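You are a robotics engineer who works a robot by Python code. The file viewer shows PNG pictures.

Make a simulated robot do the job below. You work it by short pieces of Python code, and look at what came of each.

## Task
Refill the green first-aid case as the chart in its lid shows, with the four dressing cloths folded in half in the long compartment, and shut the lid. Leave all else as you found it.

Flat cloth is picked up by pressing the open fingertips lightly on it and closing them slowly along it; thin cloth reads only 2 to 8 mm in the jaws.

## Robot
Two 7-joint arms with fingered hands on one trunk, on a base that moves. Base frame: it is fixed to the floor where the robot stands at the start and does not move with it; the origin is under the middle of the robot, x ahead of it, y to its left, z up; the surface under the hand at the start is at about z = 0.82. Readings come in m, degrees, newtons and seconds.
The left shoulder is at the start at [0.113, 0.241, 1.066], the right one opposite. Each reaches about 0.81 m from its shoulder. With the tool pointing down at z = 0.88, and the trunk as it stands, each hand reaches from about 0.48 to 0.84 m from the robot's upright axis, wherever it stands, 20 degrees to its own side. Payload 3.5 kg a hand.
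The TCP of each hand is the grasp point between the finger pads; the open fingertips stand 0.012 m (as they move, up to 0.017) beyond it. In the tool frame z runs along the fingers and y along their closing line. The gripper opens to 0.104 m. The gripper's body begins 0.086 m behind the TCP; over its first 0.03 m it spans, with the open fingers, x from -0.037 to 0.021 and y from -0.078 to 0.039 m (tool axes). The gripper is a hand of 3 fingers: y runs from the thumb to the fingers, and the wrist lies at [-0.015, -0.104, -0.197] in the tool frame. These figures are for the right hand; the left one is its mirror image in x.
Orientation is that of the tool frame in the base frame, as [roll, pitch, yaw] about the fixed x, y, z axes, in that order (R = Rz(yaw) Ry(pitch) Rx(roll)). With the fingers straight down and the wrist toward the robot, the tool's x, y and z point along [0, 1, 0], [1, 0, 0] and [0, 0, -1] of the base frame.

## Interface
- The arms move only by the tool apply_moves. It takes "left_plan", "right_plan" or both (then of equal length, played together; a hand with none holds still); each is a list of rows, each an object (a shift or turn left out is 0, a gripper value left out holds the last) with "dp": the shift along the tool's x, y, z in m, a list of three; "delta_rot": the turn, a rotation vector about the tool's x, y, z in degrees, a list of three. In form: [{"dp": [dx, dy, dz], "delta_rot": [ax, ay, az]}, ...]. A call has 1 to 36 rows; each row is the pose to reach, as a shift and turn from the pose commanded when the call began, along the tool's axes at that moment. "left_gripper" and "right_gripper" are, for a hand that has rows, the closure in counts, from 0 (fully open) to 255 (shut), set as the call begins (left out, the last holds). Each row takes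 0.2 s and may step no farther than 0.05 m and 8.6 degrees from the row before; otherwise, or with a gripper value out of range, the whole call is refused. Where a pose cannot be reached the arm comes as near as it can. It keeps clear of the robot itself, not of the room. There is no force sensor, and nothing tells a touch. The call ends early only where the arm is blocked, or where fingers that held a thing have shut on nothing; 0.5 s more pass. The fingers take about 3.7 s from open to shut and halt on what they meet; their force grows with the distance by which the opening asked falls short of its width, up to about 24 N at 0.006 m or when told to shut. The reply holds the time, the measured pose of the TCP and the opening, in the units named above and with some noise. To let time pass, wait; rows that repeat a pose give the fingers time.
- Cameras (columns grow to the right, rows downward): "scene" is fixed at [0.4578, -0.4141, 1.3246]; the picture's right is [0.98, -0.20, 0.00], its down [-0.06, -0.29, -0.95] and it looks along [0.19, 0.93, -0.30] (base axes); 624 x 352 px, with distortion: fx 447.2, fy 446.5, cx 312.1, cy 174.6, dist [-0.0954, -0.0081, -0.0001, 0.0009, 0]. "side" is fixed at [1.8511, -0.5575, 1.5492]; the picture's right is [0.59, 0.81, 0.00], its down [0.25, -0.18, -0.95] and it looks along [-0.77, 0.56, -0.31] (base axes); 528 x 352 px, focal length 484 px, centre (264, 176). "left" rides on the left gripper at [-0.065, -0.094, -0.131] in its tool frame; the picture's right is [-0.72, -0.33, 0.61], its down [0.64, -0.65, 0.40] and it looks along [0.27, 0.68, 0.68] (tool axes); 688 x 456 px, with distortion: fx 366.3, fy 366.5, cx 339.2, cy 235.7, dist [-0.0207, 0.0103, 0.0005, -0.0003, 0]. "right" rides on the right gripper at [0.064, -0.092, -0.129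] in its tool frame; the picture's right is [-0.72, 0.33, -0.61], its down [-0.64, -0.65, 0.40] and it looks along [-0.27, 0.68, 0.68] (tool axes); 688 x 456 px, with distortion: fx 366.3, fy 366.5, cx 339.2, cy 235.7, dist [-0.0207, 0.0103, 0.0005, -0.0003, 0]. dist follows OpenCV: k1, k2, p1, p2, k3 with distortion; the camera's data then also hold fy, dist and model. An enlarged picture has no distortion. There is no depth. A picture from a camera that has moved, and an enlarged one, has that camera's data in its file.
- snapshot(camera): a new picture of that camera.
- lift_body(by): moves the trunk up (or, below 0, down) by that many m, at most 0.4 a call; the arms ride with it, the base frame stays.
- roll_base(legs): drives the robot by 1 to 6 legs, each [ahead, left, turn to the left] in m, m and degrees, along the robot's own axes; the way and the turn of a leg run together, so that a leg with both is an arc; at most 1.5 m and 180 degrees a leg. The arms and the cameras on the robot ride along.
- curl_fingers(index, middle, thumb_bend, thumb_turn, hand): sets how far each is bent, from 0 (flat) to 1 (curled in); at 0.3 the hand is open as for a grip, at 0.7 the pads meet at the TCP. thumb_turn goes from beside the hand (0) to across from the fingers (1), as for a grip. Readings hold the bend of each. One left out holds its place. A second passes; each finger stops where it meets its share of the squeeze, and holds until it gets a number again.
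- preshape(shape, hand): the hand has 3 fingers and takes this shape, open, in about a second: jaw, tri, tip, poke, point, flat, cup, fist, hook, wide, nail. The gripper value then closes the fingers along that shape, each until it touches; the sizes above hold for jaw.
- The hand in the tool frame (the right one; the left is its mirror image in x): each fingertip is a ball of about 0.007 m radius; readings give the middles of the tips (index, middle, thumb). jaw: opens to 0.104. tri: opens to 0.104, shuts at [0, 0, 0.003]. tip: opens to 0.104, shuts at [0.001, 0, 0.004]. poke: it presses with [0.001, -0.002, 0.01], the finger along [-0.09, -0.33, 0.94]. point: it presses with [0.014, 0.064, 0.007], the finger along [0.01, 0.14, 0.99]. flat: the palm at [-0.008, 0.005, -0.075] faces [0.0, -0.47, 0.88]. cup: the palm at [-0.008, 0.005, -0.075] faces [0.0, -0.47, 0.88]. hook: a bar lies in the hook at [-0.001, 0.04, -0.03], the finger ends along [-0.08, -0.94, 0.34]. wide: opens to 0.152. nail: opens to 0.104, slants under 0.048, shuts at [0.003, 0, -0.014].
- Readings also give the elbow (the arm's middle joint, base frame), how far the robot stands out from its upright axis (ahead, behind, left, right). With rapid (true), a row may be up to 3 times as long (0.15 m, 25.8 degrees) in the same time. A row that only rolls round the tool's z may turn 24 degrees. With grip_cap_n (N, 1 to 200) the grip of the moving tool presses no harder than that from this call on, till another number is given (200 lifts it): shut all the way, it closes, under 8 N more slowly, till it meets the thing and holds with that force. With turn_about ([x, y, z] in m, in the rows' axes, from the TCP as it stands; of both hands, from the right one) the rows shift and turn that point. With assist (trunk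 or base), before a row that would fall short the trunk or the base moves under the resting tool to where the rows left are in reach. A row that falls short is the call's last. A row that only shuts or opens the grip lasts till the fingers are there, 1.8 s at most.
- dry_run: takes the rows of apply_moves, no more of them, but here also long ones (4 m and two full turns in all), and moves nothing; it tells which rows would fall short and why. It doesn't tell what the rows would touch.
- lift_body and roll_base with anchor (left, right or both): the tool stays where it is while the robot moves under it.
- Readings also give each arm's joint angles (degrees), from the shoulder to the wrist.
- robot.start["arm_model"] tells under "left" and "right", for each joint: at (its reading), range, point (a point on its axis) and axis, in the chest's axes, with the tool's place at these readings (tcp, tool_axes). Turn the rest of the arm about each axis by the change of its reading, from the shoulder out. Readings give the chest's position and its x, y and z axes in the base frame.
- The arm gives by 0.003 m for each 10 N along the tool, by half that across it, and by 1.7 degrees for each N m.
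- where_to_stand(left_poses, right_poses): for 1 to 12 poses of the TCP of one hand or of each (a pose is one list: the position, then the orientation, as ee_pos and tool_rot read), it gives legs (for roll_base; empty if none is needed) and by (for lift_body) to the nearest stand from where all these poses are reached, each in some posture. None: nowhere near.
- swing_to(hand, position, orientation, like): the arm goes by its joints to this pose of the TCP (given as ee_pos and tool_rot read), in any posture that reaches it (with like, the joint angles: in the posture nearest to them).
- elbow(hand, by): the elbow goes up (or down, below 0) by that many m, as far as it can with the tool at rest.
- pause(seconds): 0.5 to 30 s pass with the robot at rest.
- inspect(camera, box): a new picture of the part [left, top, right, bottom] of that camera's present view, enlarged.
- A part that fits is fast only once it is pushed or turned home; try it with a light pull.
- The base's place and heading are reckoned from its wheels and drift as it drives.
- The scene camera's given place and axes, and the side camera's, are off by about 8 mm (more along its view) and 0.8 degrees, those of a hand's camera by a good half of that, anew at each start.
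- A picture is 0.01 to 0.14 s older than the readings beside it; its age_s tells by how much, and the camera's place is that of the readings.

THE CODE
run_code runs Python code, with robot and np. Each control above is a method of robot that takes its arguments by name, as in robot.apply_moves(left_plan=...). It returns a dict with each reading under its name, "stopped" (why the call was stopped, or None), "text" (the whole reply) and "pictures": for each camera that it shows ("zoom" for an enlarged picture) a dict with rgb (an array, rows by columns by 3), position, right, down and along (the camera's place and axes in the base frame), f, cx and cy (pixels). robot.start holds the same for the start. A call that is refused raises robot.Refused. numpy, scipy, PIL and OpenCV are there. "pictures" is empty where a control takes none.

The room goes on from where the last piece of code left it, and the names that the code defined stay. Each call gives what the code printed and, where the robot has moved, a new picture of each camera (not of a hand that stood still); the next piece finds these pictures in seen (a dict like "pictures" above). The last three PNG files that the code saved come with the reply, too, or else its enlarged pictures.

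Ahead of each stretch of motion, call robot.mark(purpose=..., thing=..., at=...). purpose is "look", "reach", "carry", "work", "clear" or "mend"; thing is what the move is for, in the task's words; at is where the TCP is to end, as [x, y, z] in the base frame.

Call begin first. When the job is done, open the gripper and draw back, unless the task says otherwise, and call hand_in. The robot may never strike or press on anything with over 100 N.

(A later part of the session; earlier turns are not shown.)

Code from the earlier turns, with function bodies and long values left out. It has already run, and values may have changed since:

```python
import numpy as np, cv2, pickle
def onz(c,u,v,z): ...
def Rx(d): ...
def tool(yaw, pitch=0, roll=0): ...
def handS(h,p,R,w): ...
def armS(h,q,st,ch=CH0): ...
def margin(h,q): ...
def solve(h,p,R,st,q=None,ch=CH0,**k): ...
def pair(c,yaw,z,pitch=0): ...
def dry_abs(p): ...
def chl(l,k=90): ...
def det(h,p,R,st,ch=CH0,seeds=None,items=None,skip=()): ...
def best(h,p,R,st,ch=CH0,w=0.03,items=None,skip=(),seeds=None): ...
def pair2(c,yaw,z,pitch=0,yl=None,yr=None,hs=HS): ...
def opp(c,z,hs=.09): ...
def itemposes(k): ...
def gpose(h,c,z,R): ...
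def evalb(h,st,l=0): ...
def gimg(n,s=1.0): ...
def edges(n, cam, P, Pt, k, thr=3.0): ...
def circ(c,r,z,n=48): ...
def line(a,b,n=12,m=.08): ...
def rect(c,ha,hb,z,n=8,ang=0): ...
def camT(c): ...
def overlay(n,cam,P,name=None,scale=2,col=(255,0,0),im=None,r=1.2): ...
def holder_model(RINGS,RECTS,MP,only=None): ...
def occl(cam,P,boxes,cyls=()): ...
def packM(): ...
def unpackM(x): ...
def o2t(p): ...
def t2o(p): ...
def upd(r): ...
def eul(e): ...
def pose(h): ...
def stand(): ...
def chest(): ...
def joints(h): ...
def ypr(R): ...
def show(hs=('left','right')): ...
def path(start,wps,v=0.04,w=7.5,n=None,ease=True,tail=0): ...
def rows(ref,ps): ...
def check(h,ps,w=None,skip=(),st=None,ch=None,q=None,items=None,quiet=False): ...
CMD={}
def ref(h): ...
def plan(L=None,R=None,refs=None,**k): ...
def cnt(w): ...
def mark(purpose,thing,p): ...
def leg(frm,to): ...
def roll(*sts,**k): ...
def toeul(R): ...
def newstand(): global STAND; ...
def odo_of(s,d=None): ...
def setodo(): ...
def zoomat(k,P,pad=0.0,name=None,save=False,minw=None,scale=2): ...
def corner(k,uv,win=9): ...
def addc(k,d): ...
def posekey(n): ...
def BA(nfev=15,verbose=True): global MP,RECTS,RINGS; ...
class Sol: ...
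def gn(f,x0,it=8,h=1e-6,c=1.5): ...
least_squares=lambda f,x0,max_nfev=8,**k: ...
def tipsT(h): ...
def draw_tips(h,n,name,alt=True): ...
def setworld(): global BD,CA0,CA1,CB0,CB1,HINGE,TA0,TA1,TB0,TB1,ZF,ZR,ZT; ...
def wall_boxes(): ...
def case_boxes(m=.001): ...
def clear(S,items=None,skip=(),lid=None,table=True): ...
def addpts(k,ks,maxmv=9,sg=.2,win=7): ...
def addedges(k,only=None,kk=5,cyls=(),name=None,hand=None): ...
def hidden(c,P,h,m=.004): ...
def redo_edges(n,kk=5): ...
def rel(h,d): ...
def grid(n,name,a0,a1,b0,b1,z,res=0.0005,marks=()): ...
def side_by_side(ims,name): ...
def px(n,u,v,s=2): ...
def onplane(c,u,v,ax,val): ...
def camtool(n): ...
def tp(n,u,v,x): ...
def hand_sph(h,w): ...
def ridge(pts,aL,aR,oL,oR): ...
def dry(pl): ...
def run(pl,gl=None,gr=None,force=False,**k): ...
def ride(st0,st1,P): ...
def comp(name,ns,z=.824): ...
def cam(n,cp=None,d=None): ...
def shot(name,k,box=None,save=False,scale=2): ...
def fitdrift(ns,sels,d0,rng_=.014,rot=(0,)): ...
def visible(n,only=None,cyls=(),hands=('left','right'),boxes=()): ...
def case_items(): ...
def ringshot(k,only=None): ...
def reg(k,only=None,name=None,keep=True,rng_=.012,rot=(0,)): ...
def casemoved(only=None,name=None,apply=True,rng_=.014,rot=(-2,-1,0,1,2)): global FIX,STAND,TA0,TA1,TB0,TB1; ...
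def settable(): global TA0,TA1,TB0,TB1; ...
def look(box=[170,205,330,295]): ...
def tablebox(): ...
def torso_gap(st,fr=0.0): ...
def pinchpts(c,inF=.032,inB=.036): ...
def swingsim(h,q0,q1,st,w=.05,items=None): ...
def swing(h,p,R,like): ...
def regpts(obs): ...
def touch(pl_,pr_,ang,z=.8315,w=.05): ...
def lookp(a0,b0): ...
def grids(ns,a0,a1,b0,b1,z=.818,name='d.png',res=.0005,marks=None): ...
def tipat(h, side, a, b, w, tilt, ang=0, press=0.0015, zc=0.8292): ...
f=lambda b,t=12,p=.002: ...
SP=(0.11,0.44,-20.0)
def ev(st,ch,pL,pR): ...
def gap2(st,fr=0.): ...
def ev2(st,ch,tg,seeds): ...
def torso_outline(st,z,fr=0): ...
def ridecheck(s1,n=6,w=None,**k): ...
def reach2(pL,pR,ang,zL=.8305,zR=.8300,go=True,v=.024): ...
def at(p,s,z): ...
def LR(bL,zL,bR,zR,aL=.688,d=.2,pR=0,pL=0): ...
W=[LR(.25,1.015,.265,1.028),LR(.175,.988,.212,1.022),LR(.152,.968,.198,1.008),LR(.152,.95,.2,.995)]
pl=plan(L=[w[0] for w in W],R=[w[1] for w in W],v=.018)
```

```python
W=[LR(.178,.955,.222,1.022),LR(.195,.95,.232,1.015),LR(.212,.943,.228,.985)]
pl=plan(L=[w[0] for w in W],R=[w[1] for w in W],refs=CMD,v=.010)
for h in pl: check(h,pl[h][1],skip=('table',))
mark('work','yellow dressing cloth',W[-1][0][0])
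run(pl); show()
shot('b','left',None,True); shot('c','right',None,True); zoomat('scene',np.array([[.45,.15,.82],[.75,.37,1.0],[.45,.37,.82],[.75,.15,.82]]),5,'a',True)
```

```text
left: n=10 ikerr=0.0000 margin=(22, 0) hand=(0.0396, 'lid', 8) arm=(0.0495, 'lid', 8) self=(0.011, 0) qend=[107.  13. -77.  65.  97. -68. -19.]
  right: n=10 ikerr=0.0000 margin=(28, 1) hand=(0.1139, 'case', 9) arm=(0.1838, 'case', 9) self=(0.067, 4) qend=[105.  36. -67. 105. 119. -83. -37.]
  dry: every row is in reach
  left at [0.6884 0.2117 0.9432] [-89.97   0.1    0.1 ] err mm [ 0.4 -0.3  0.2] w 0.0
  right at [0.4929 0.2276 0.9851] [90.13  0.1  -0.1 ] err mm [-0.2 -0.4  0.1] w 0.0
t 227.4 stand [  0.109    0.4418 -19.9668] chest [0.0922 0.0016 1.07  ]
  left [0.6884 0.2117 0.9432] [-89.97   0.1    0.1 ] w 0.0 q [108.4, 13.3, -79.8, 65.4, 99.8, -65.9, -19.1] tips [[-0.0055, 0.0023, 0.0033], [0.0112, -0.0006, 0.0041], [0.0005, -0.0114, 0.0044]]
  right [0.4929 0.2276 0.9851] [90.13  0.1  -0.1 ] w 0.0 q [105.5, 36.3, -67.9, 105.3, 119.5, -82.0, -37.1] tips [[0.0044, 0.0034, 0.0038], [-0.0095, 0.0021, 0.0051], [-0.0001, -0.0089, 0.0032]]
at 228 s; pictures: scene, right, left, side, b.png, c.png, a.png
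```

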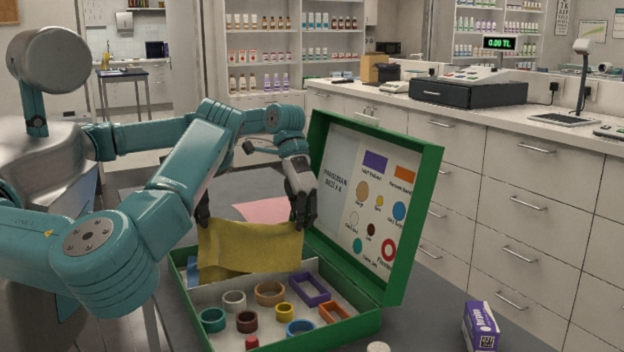

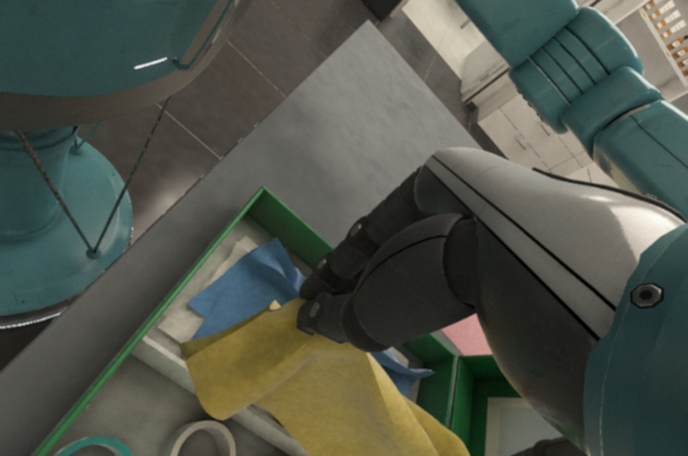

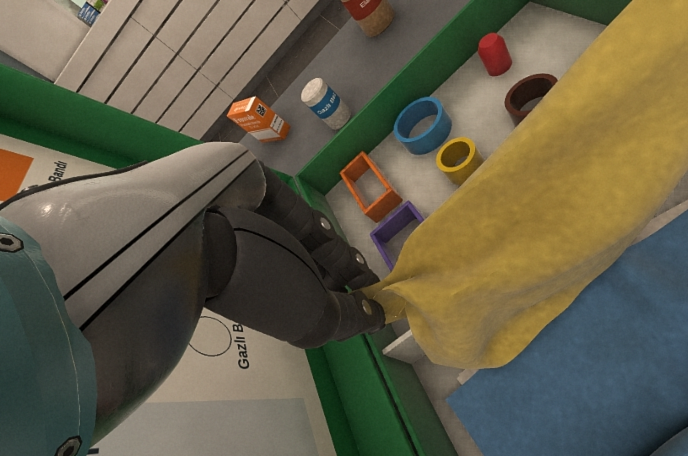

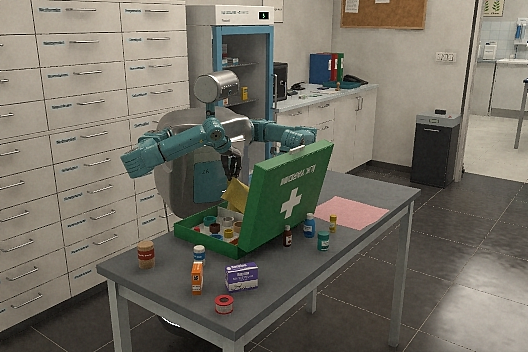

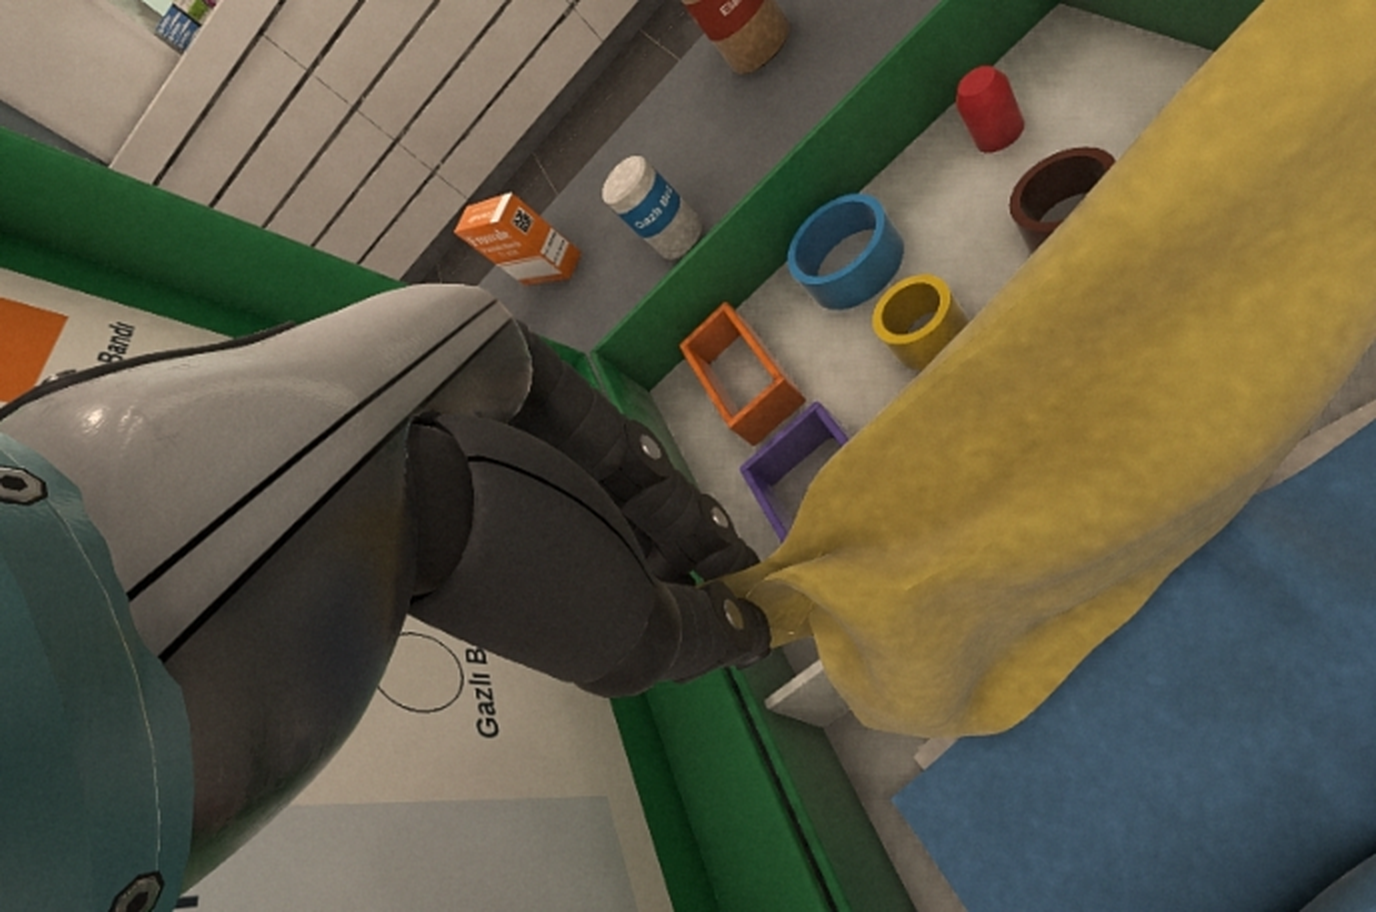

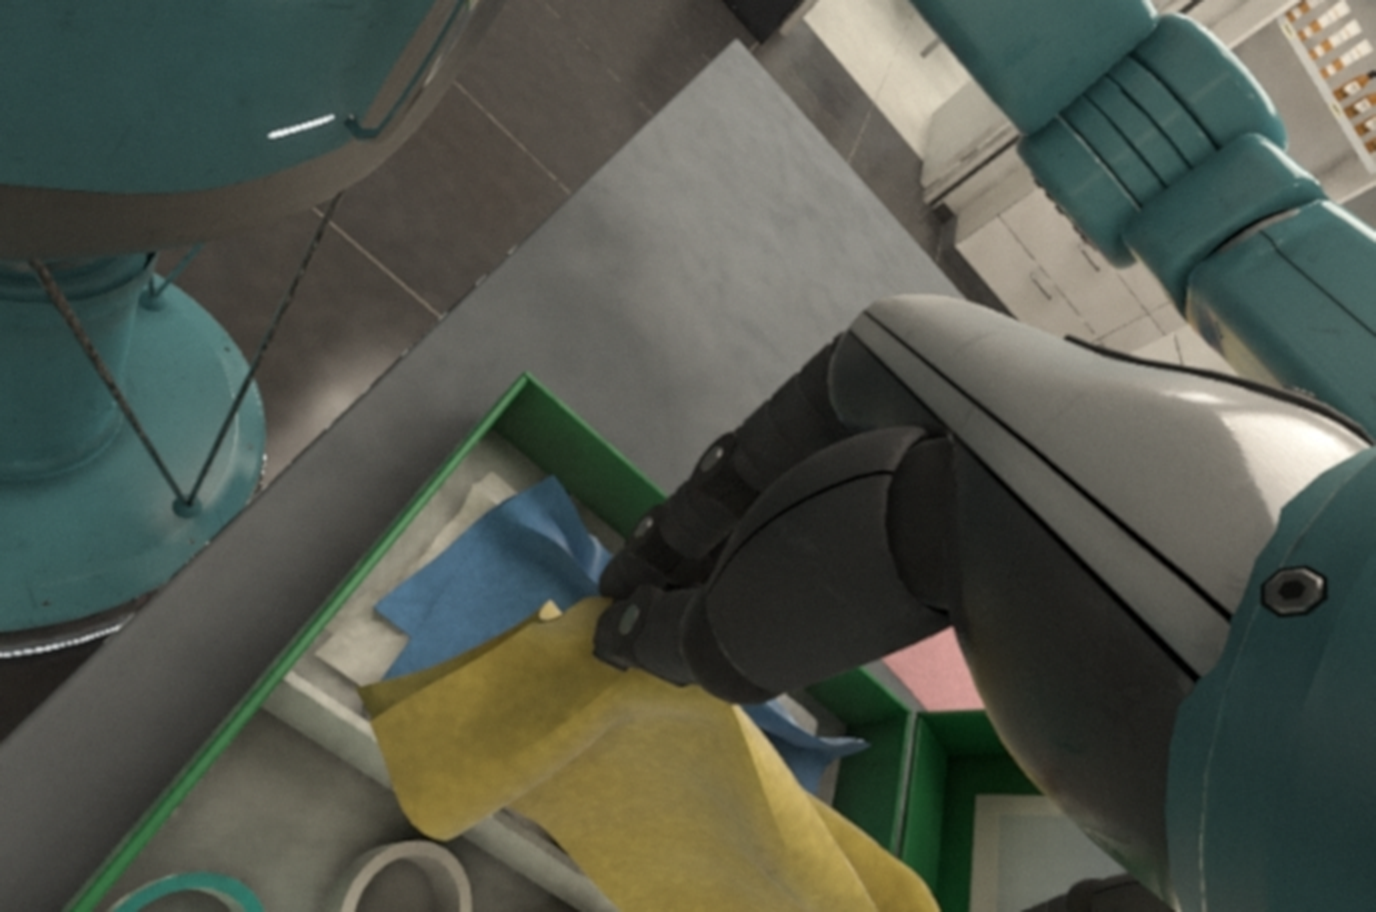

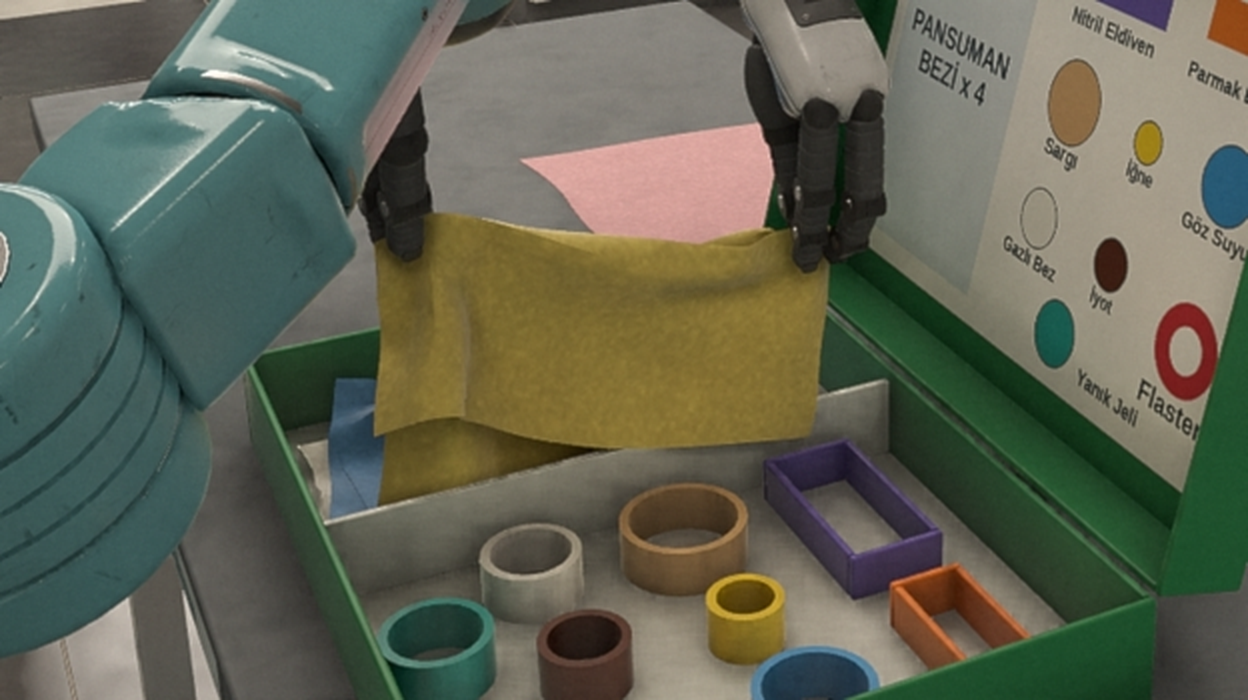

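```python
print([onz(*px('b',1010,733),z).round(3) for z in(.86,.845,.83)],[onz(*px('c',360,688),z).round(3) for z in(.845,.83)])
W=[LR(.213,.926,.238,.965,aL=.692),LR(.228,.915,.25,.942,aL=.694),LR(.262,.903,.264,.918,aL=.694)]
pl=plan(L=[w[0] for w in W],R=[w[1] for w in W],refs=CMD,v=.010)
for h in pl: check(h,pl[h][1],skip=('table',))
run(pl); show()
shot('b','left',None,True); shot('c','right',None,True); zoomat('scene',np.array([[.45,.15,.82],[.75,.37,.95],[.45,.37,.82],[.75,.15,.82]]),5,'a',True)
```

```text
[array([0.66 , 0.253, 0.86 ]), array([0.662, 0.249, 0.845]), array([0.665, 0.245, 0.83 ])] [array([0.467, 0.218, 0.845]), array([0.469, 0.223, 0.83 ])]
  left: n=10 ikerr=0.0000 margin=(36, 0) hand=(0.0215, 'lid', 9) arm=(0.0315, 'lid', 9) self=(0.036, 0) qend=[102.  23. -78.  77.  96. -64. -19.]
  right: n=10 ikerr=0.0000 margin=(33, 0) hand=(0.0588, 'case', 9) arm=(0.1496, 'case', 9) self=(0.068, 9) qend=[ 99.  33. -72. 110. 110. -74. -35.]
  dry: every row is in reach
  left at [0.6937 0.2619 0.9031] [-89.97   0.2    0.1 ] err mm [-0.3 -0.1  0.1] w 0.0
  right at [0.4948 0.2641 0.9176] [90.13  0.1   0.  ] err mm [ 0.2  0.1 -0.4] w 0.0
t 230.1 stand [  0.109    0.4418 -19.9668] chest [0.0921 0.0017 1.07  ]
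  left [0.6937 0.2619 0.9031] [-89.97   0.2    0.1 ] w 0.0 q [103.0, 23.6, -79.6, 76.9, 97.2, -63.4, -19.0] tips [[-0.0055, 0.0023, 0.0033], [0.0112, -0.0006, 0.0041], [0.0005, -0.0114, 0.0044]]
  right [0.4948 0.2641 0.9176] [90.13  0.1   0.  ] w 0.0 q [98.5, 33.2, -72.3, 109.6, 110.3, -74.3, -34.9] tips [[0.0044, 0.0034, 0.0038], [-0.0095, 0.0021, 0.0051], [-0.0001, -0.0089, 0.0032]]
at 230 s; pictures: scene, right, left, side, b.png, c.png, a.png
```

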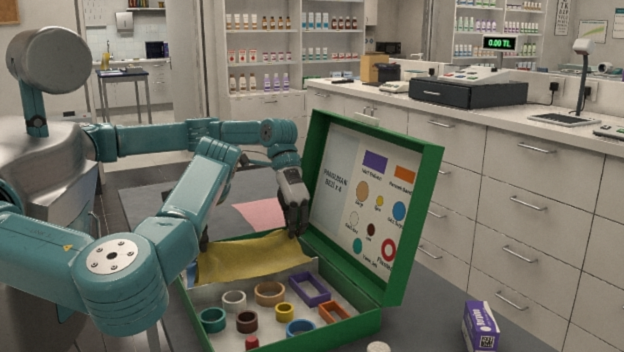

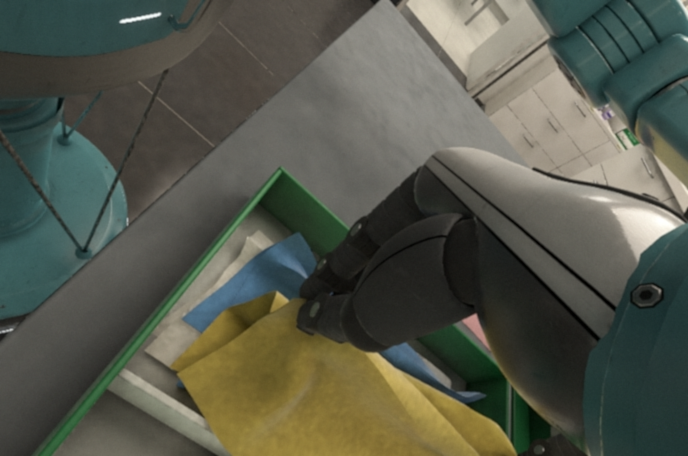

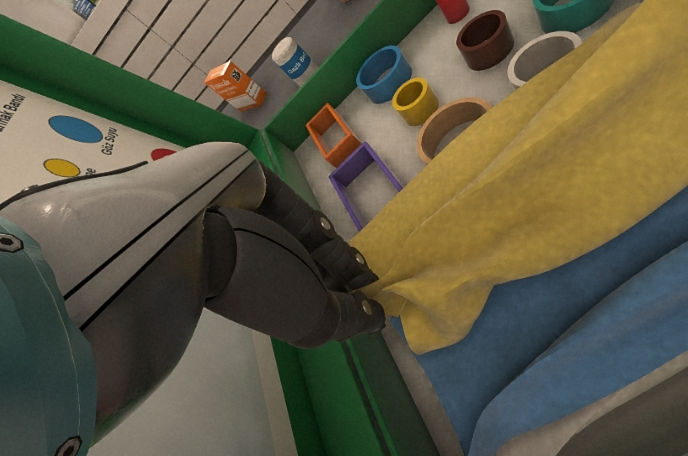

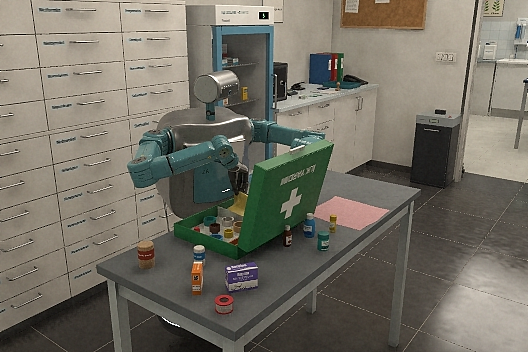

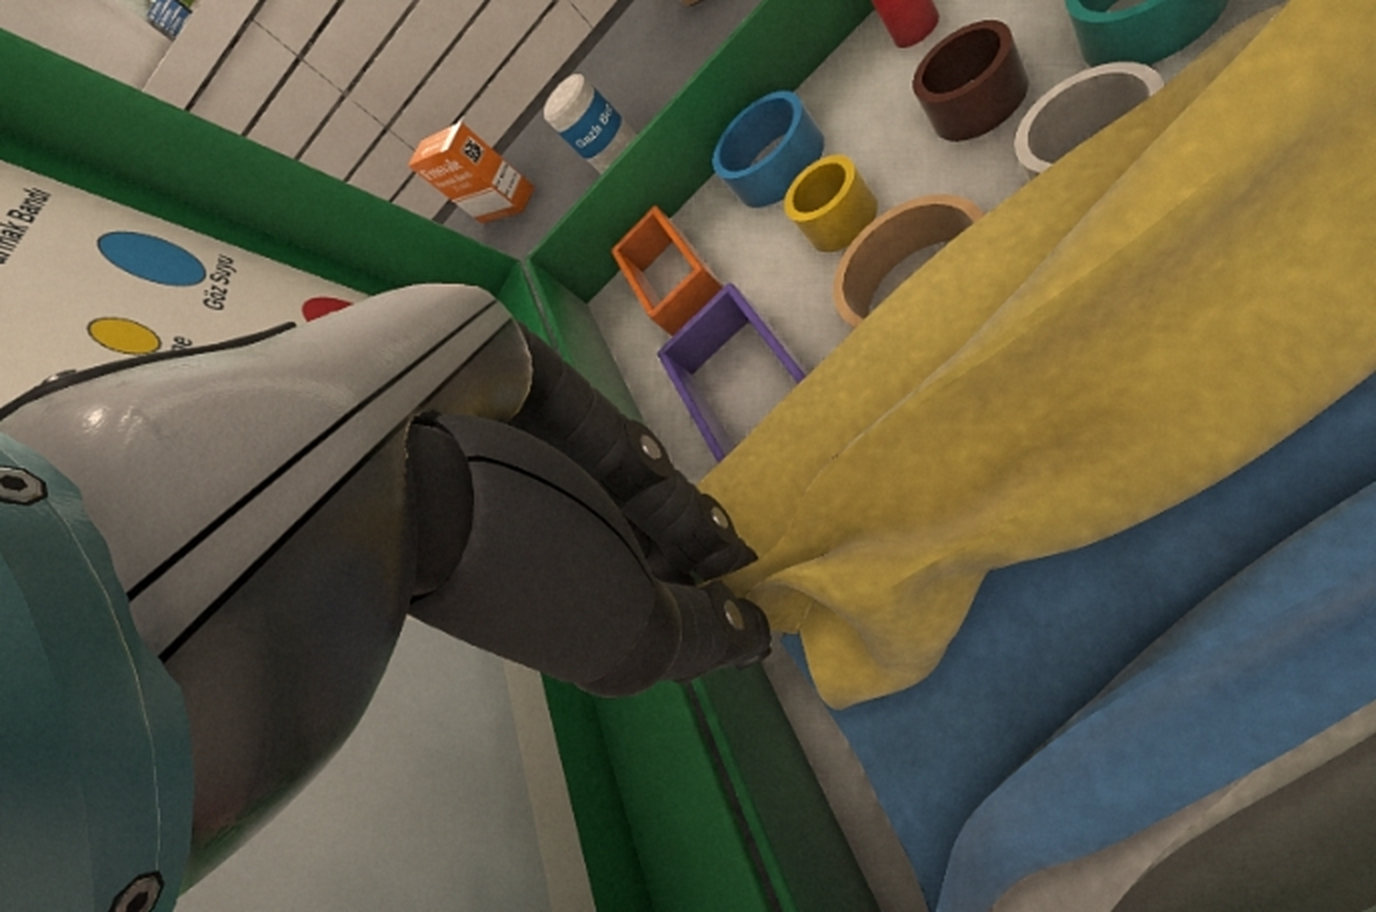

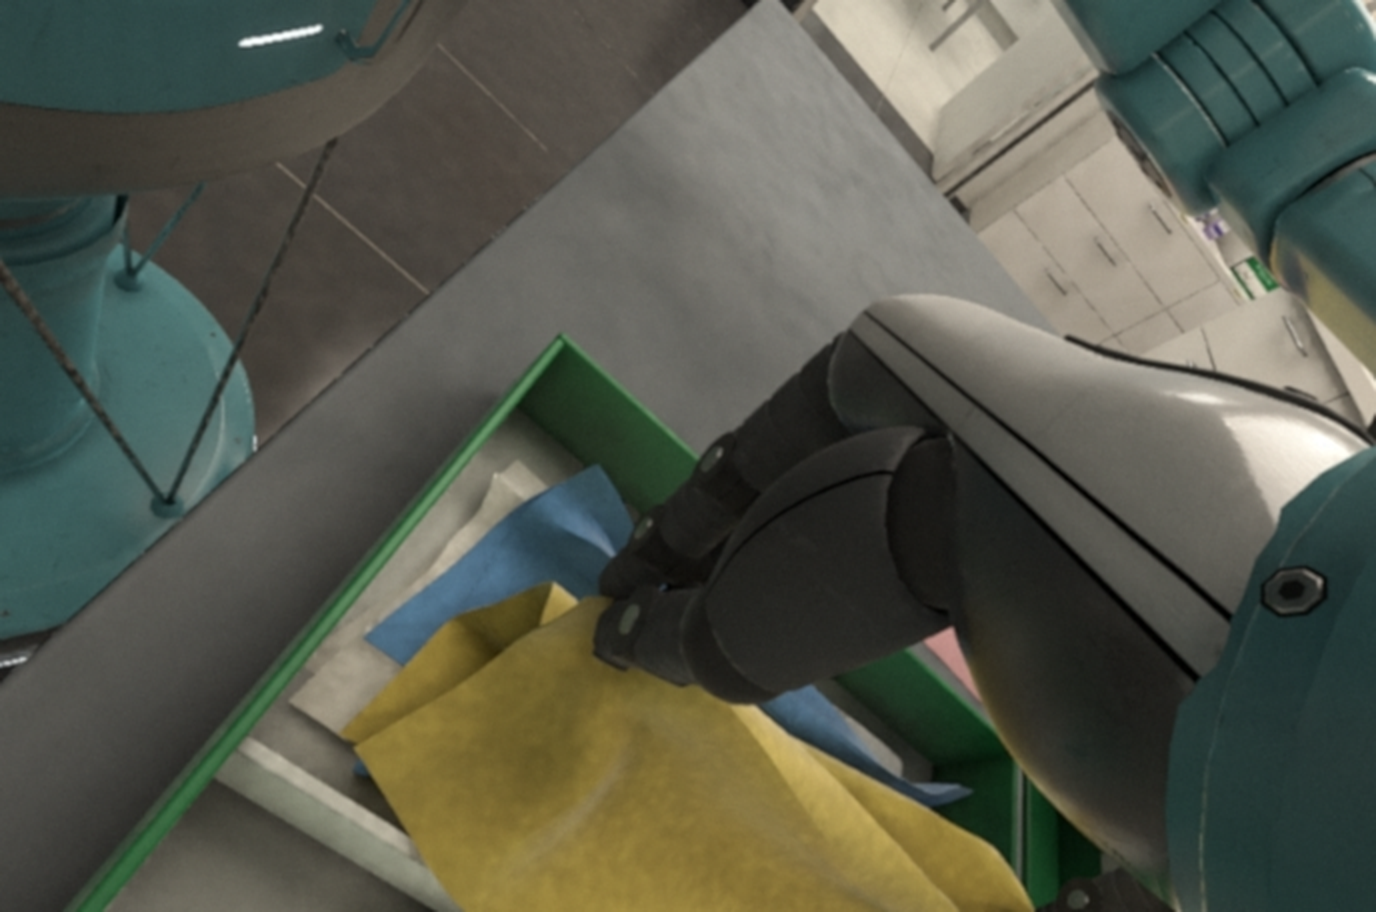

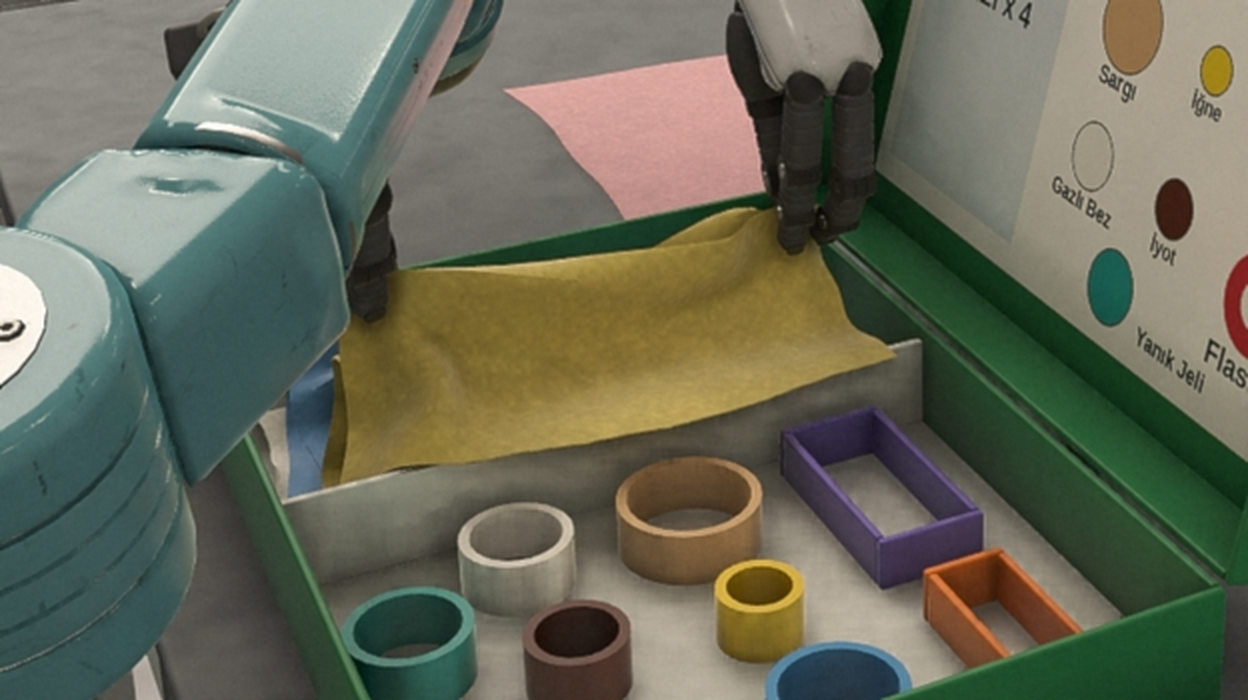

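```python
W=[LR(.29,.888,.288,.897,aL=.692),LR(.31,.875,.306,.877,aL=.690,pR=3)]
pl=plan(L=[w[0] for w in W],R=[w[1] for w in W],refs=CMD,v=.010)
for h in pl: check(h,pl[h][1],skip=('table',))
run(pl); show()
shot('b','left',None,True); shot('c','right',None,True); zoomat('scene',np.array([[.45,.15,.82],[.75,.37,.92],[.45,.37,.82],[.75,.15,.82]]),5,'a',True)
```

```text
left: n=8 ikerr=0.0000 margin=(47, 0) hand=(0.0135, 'case', 7) arm=(0.0313, 'lid', 0) self=(0.055, 0) qend=[ 98.  33. -78.  86.  95. -62. -19.]
  right: n=8 ikerr=0.0000 margin=(32, 6) hand=(0.035, 'case', 7) arm=(0.1175, 'case', 7) self=(0.064, 4) qend=[ 93.  30. -75. 112. 104. -67. -32.]
  dry: every row is in reach
  left at [0.6899 0.31   0.8749] [-89.97   0.1    0.1 ] err mm [-0.1 -0.  -0.1] w 0.0
  right at [0.4899 0.3059 0.8769] [90.13  2.8   0.  ] err mm [-0.1 -0.1 -0.1] w 0.0
t 232.1 stand [  0.109    0.4418 -19.9668] chest [0.0924 0.0016 1.0695]
  left [0.6899 0.31   0.8749] [-89.97   0.1    0.1 ] w 0.0 q [100.2, 33.1, -81.0, 86.8, 96.9, -60.5, -19.3] tips [[-0.0055, 0.0023, 0.0033], [0.0112, -0.0006, 0.0041], [0.0005, -0.0114, 0.0044]]
  right [0.4899 0.3059 0.8769] [90.13  2.8   0.  ] w 0.0 q [94.5, 29.7, -76.6, 111.8, 104.4, -66.4, -32.1] tips [[0.0044, 0.0034, 0.0038], [-0.0095, 0.0021, 0.0051], [-0.0001, -0.0089, 0.0032]]
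at 232 s; pictures: scene, right, left, side, b.png, c.png, a.png
```

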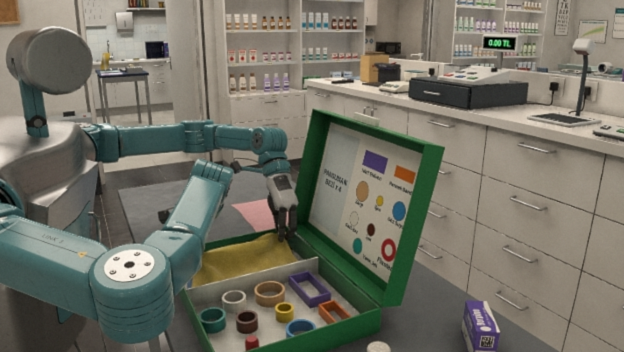

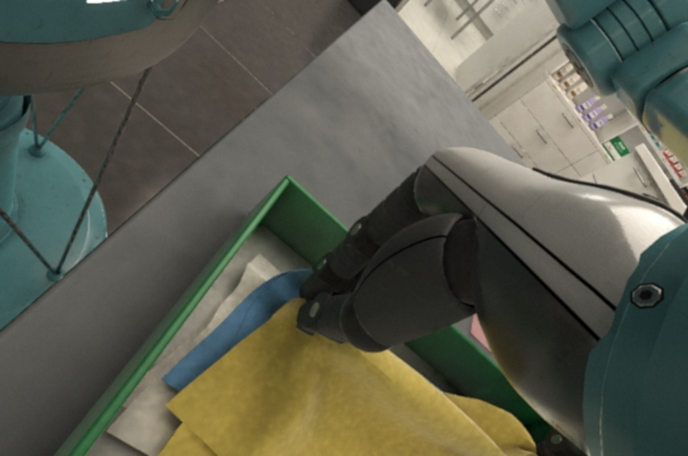

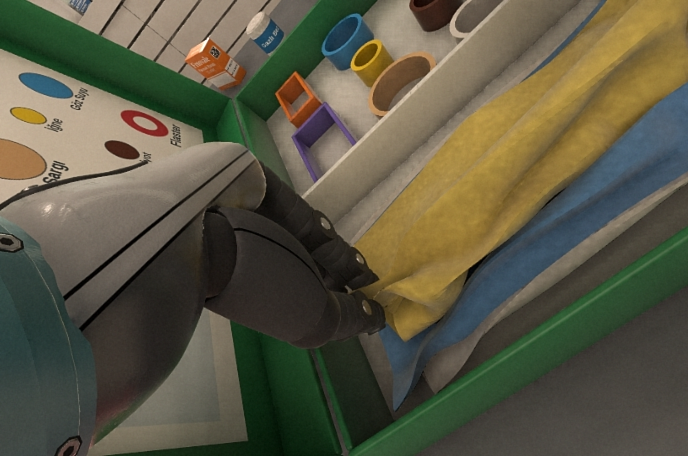

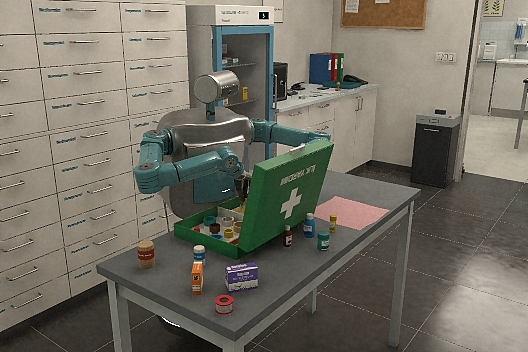

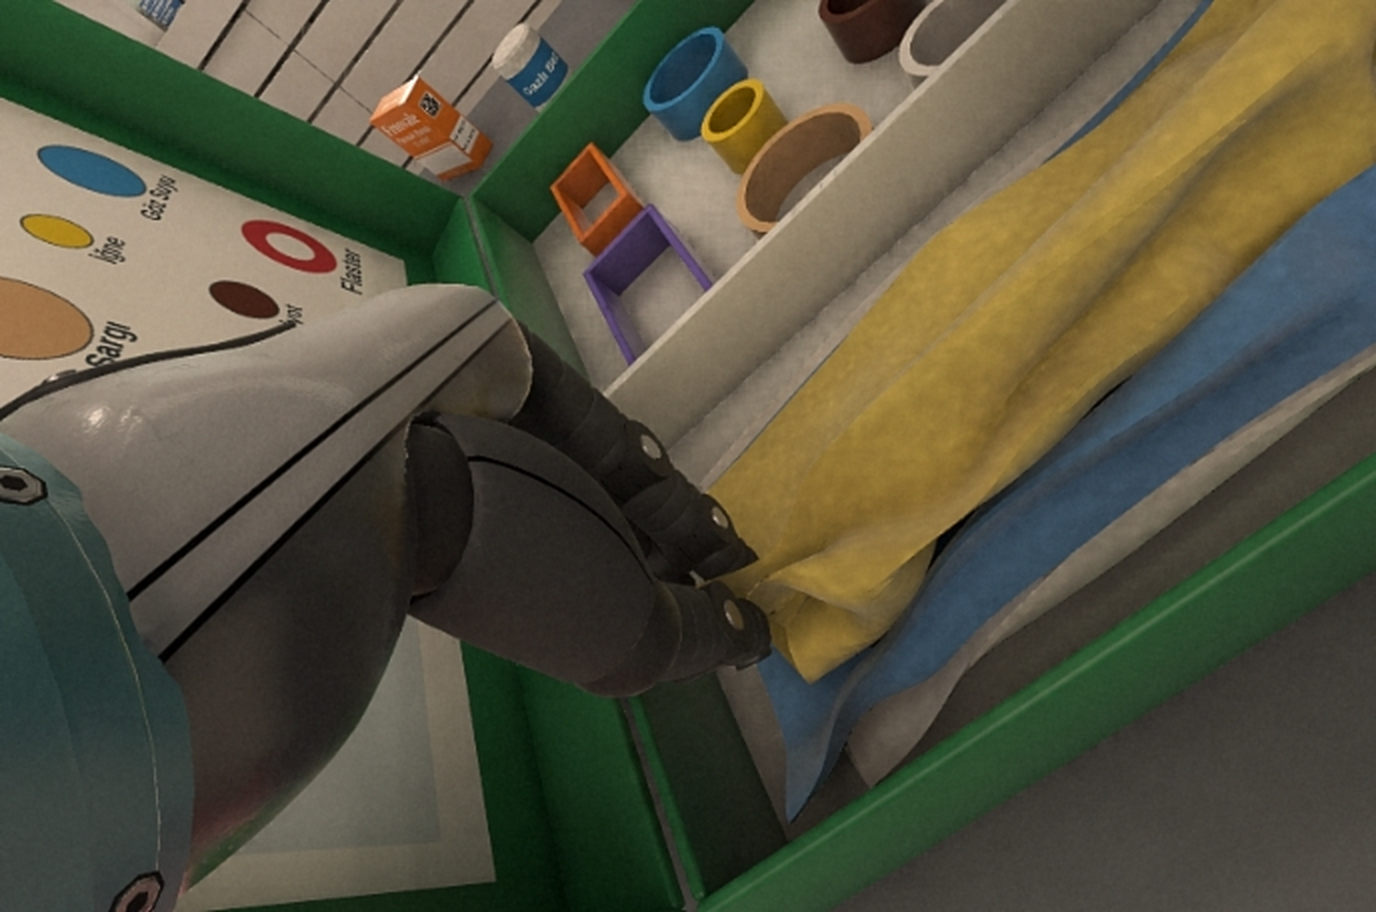

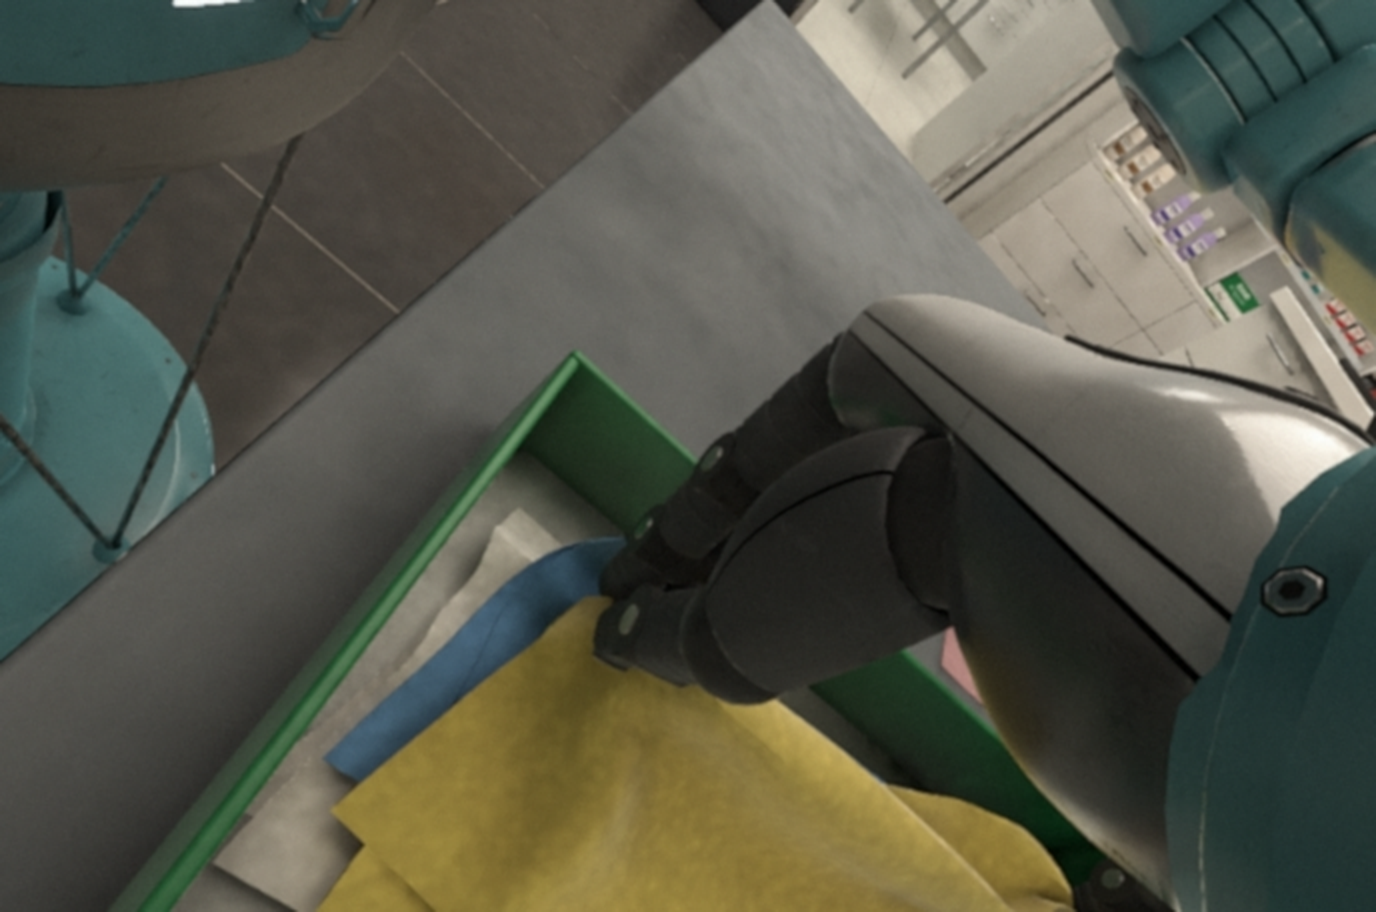

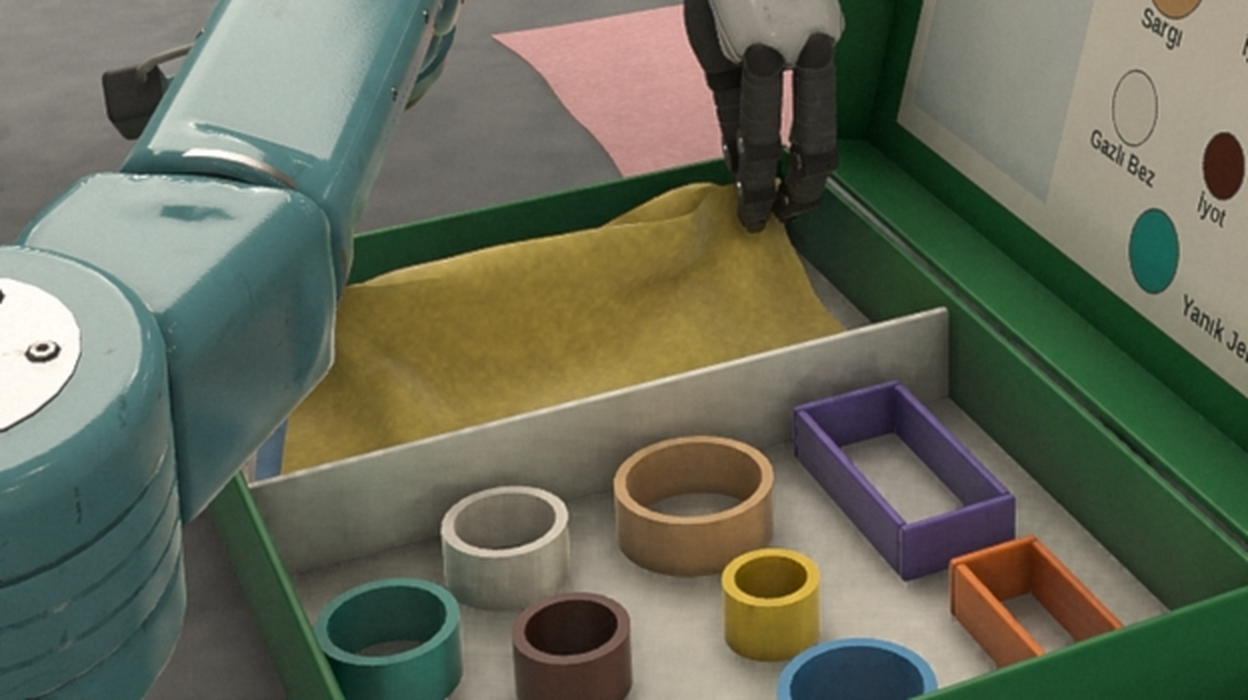

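```python
print([onz(*px('c',333,810),z).round(3) for z in(.84,.832)],[onz(*px('b',710,490),z).round(3) for z in(.835,.83)],[onz(*px('b',945,228),z).round(3) for z in(.835,.83)])
W=[LR(.31,.863,.304,.866,aL=.690,pR=5)]
pl=plan(L=[w[0] for w in W],R=[w[1] for w in W],refs=CMD,n=3,tail=2)
for h in pl: check(h,pl[h][1],w=.024,skip=('table',))
mark('clear','yellow dressing cloth',W[-1][0][0])
run(pl,cnt(.024),cnt(.024)); show()
shot('b','left',None,True); shot('c','right',None,True); zoomat('scene',np.array([[.45,.15,.82],[.75,.37,.92],[.45,.37,.82],[.75,.15,.82]]),5,'a',True)
```

```text
[array([0.459, 0.241, 0.84 ]), array([0.461, 0.242, 0.832])] [array([0.69 , 0.25 , 0.835]), array([0.692, 0.245, 0.83 ])] [array([0.579, 0.232, 0.835]), array([0.578, 0.227, 0.83 ])]
  left: n=5 ikerr=0.0000 margin=(54, 0) hand=(0.0108, 'lid', 2) arm=(0.0406, 'lid', 2) self=(0.068, 0) qend=[ 98.  33. -80.  87.  96. -60. -20.]
  right: n=5 ikerr=0.0000 margin=(32, 0) hand=(0.0268, 'case', 2) arm=(0.1109, 'case', 4) self=(0.065, 0) qend=[ 91.  31. -76. 112. 104. -65. -35.]
  dry: every row is in reach
  left at [0.6898 0.31   0.8625] [-89.97   0.1    0.1 ] err mm [-0.2  0.  -0.5] w 0.0246
  right at [0.4909 0.3039 0.8662] [90.13  4.9  -0.2 ] err mm [ 0.8 -0.1  0.2] w 0.0237
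t 233.2 stand [  0.109    0.4418 -19.9668] chest [0.0923 0.0016 1.0695]
  left [0.6898 0.31   0.8625] [-89.97   0.1    0.1 ] w 0.0246 q [98.8, 33.1, -81.3, 86.7, 96.1, -59.5, -19.7] tips [[-0.0059, 0.0192, 0.0044], [0.0115, 0.0195, 0.0043], [0.0004, -0.0204, 0.0029]]
  right [0.4909 0.3039 0.8662] [90.13  4.9  -0.2 ] w 0.0237 q [91.9, 31.1, -76.3, 111.7, 104.4, -64.7, -34.9] tips [[0.0065, 0.0188, 0.0042], [-0.0113, 0.0187, 0.0027], [-0.0007, -0.0207, 0.003]]
at 233 s; pictures: scene, right, left, side, b.png, c.png, a.png
```

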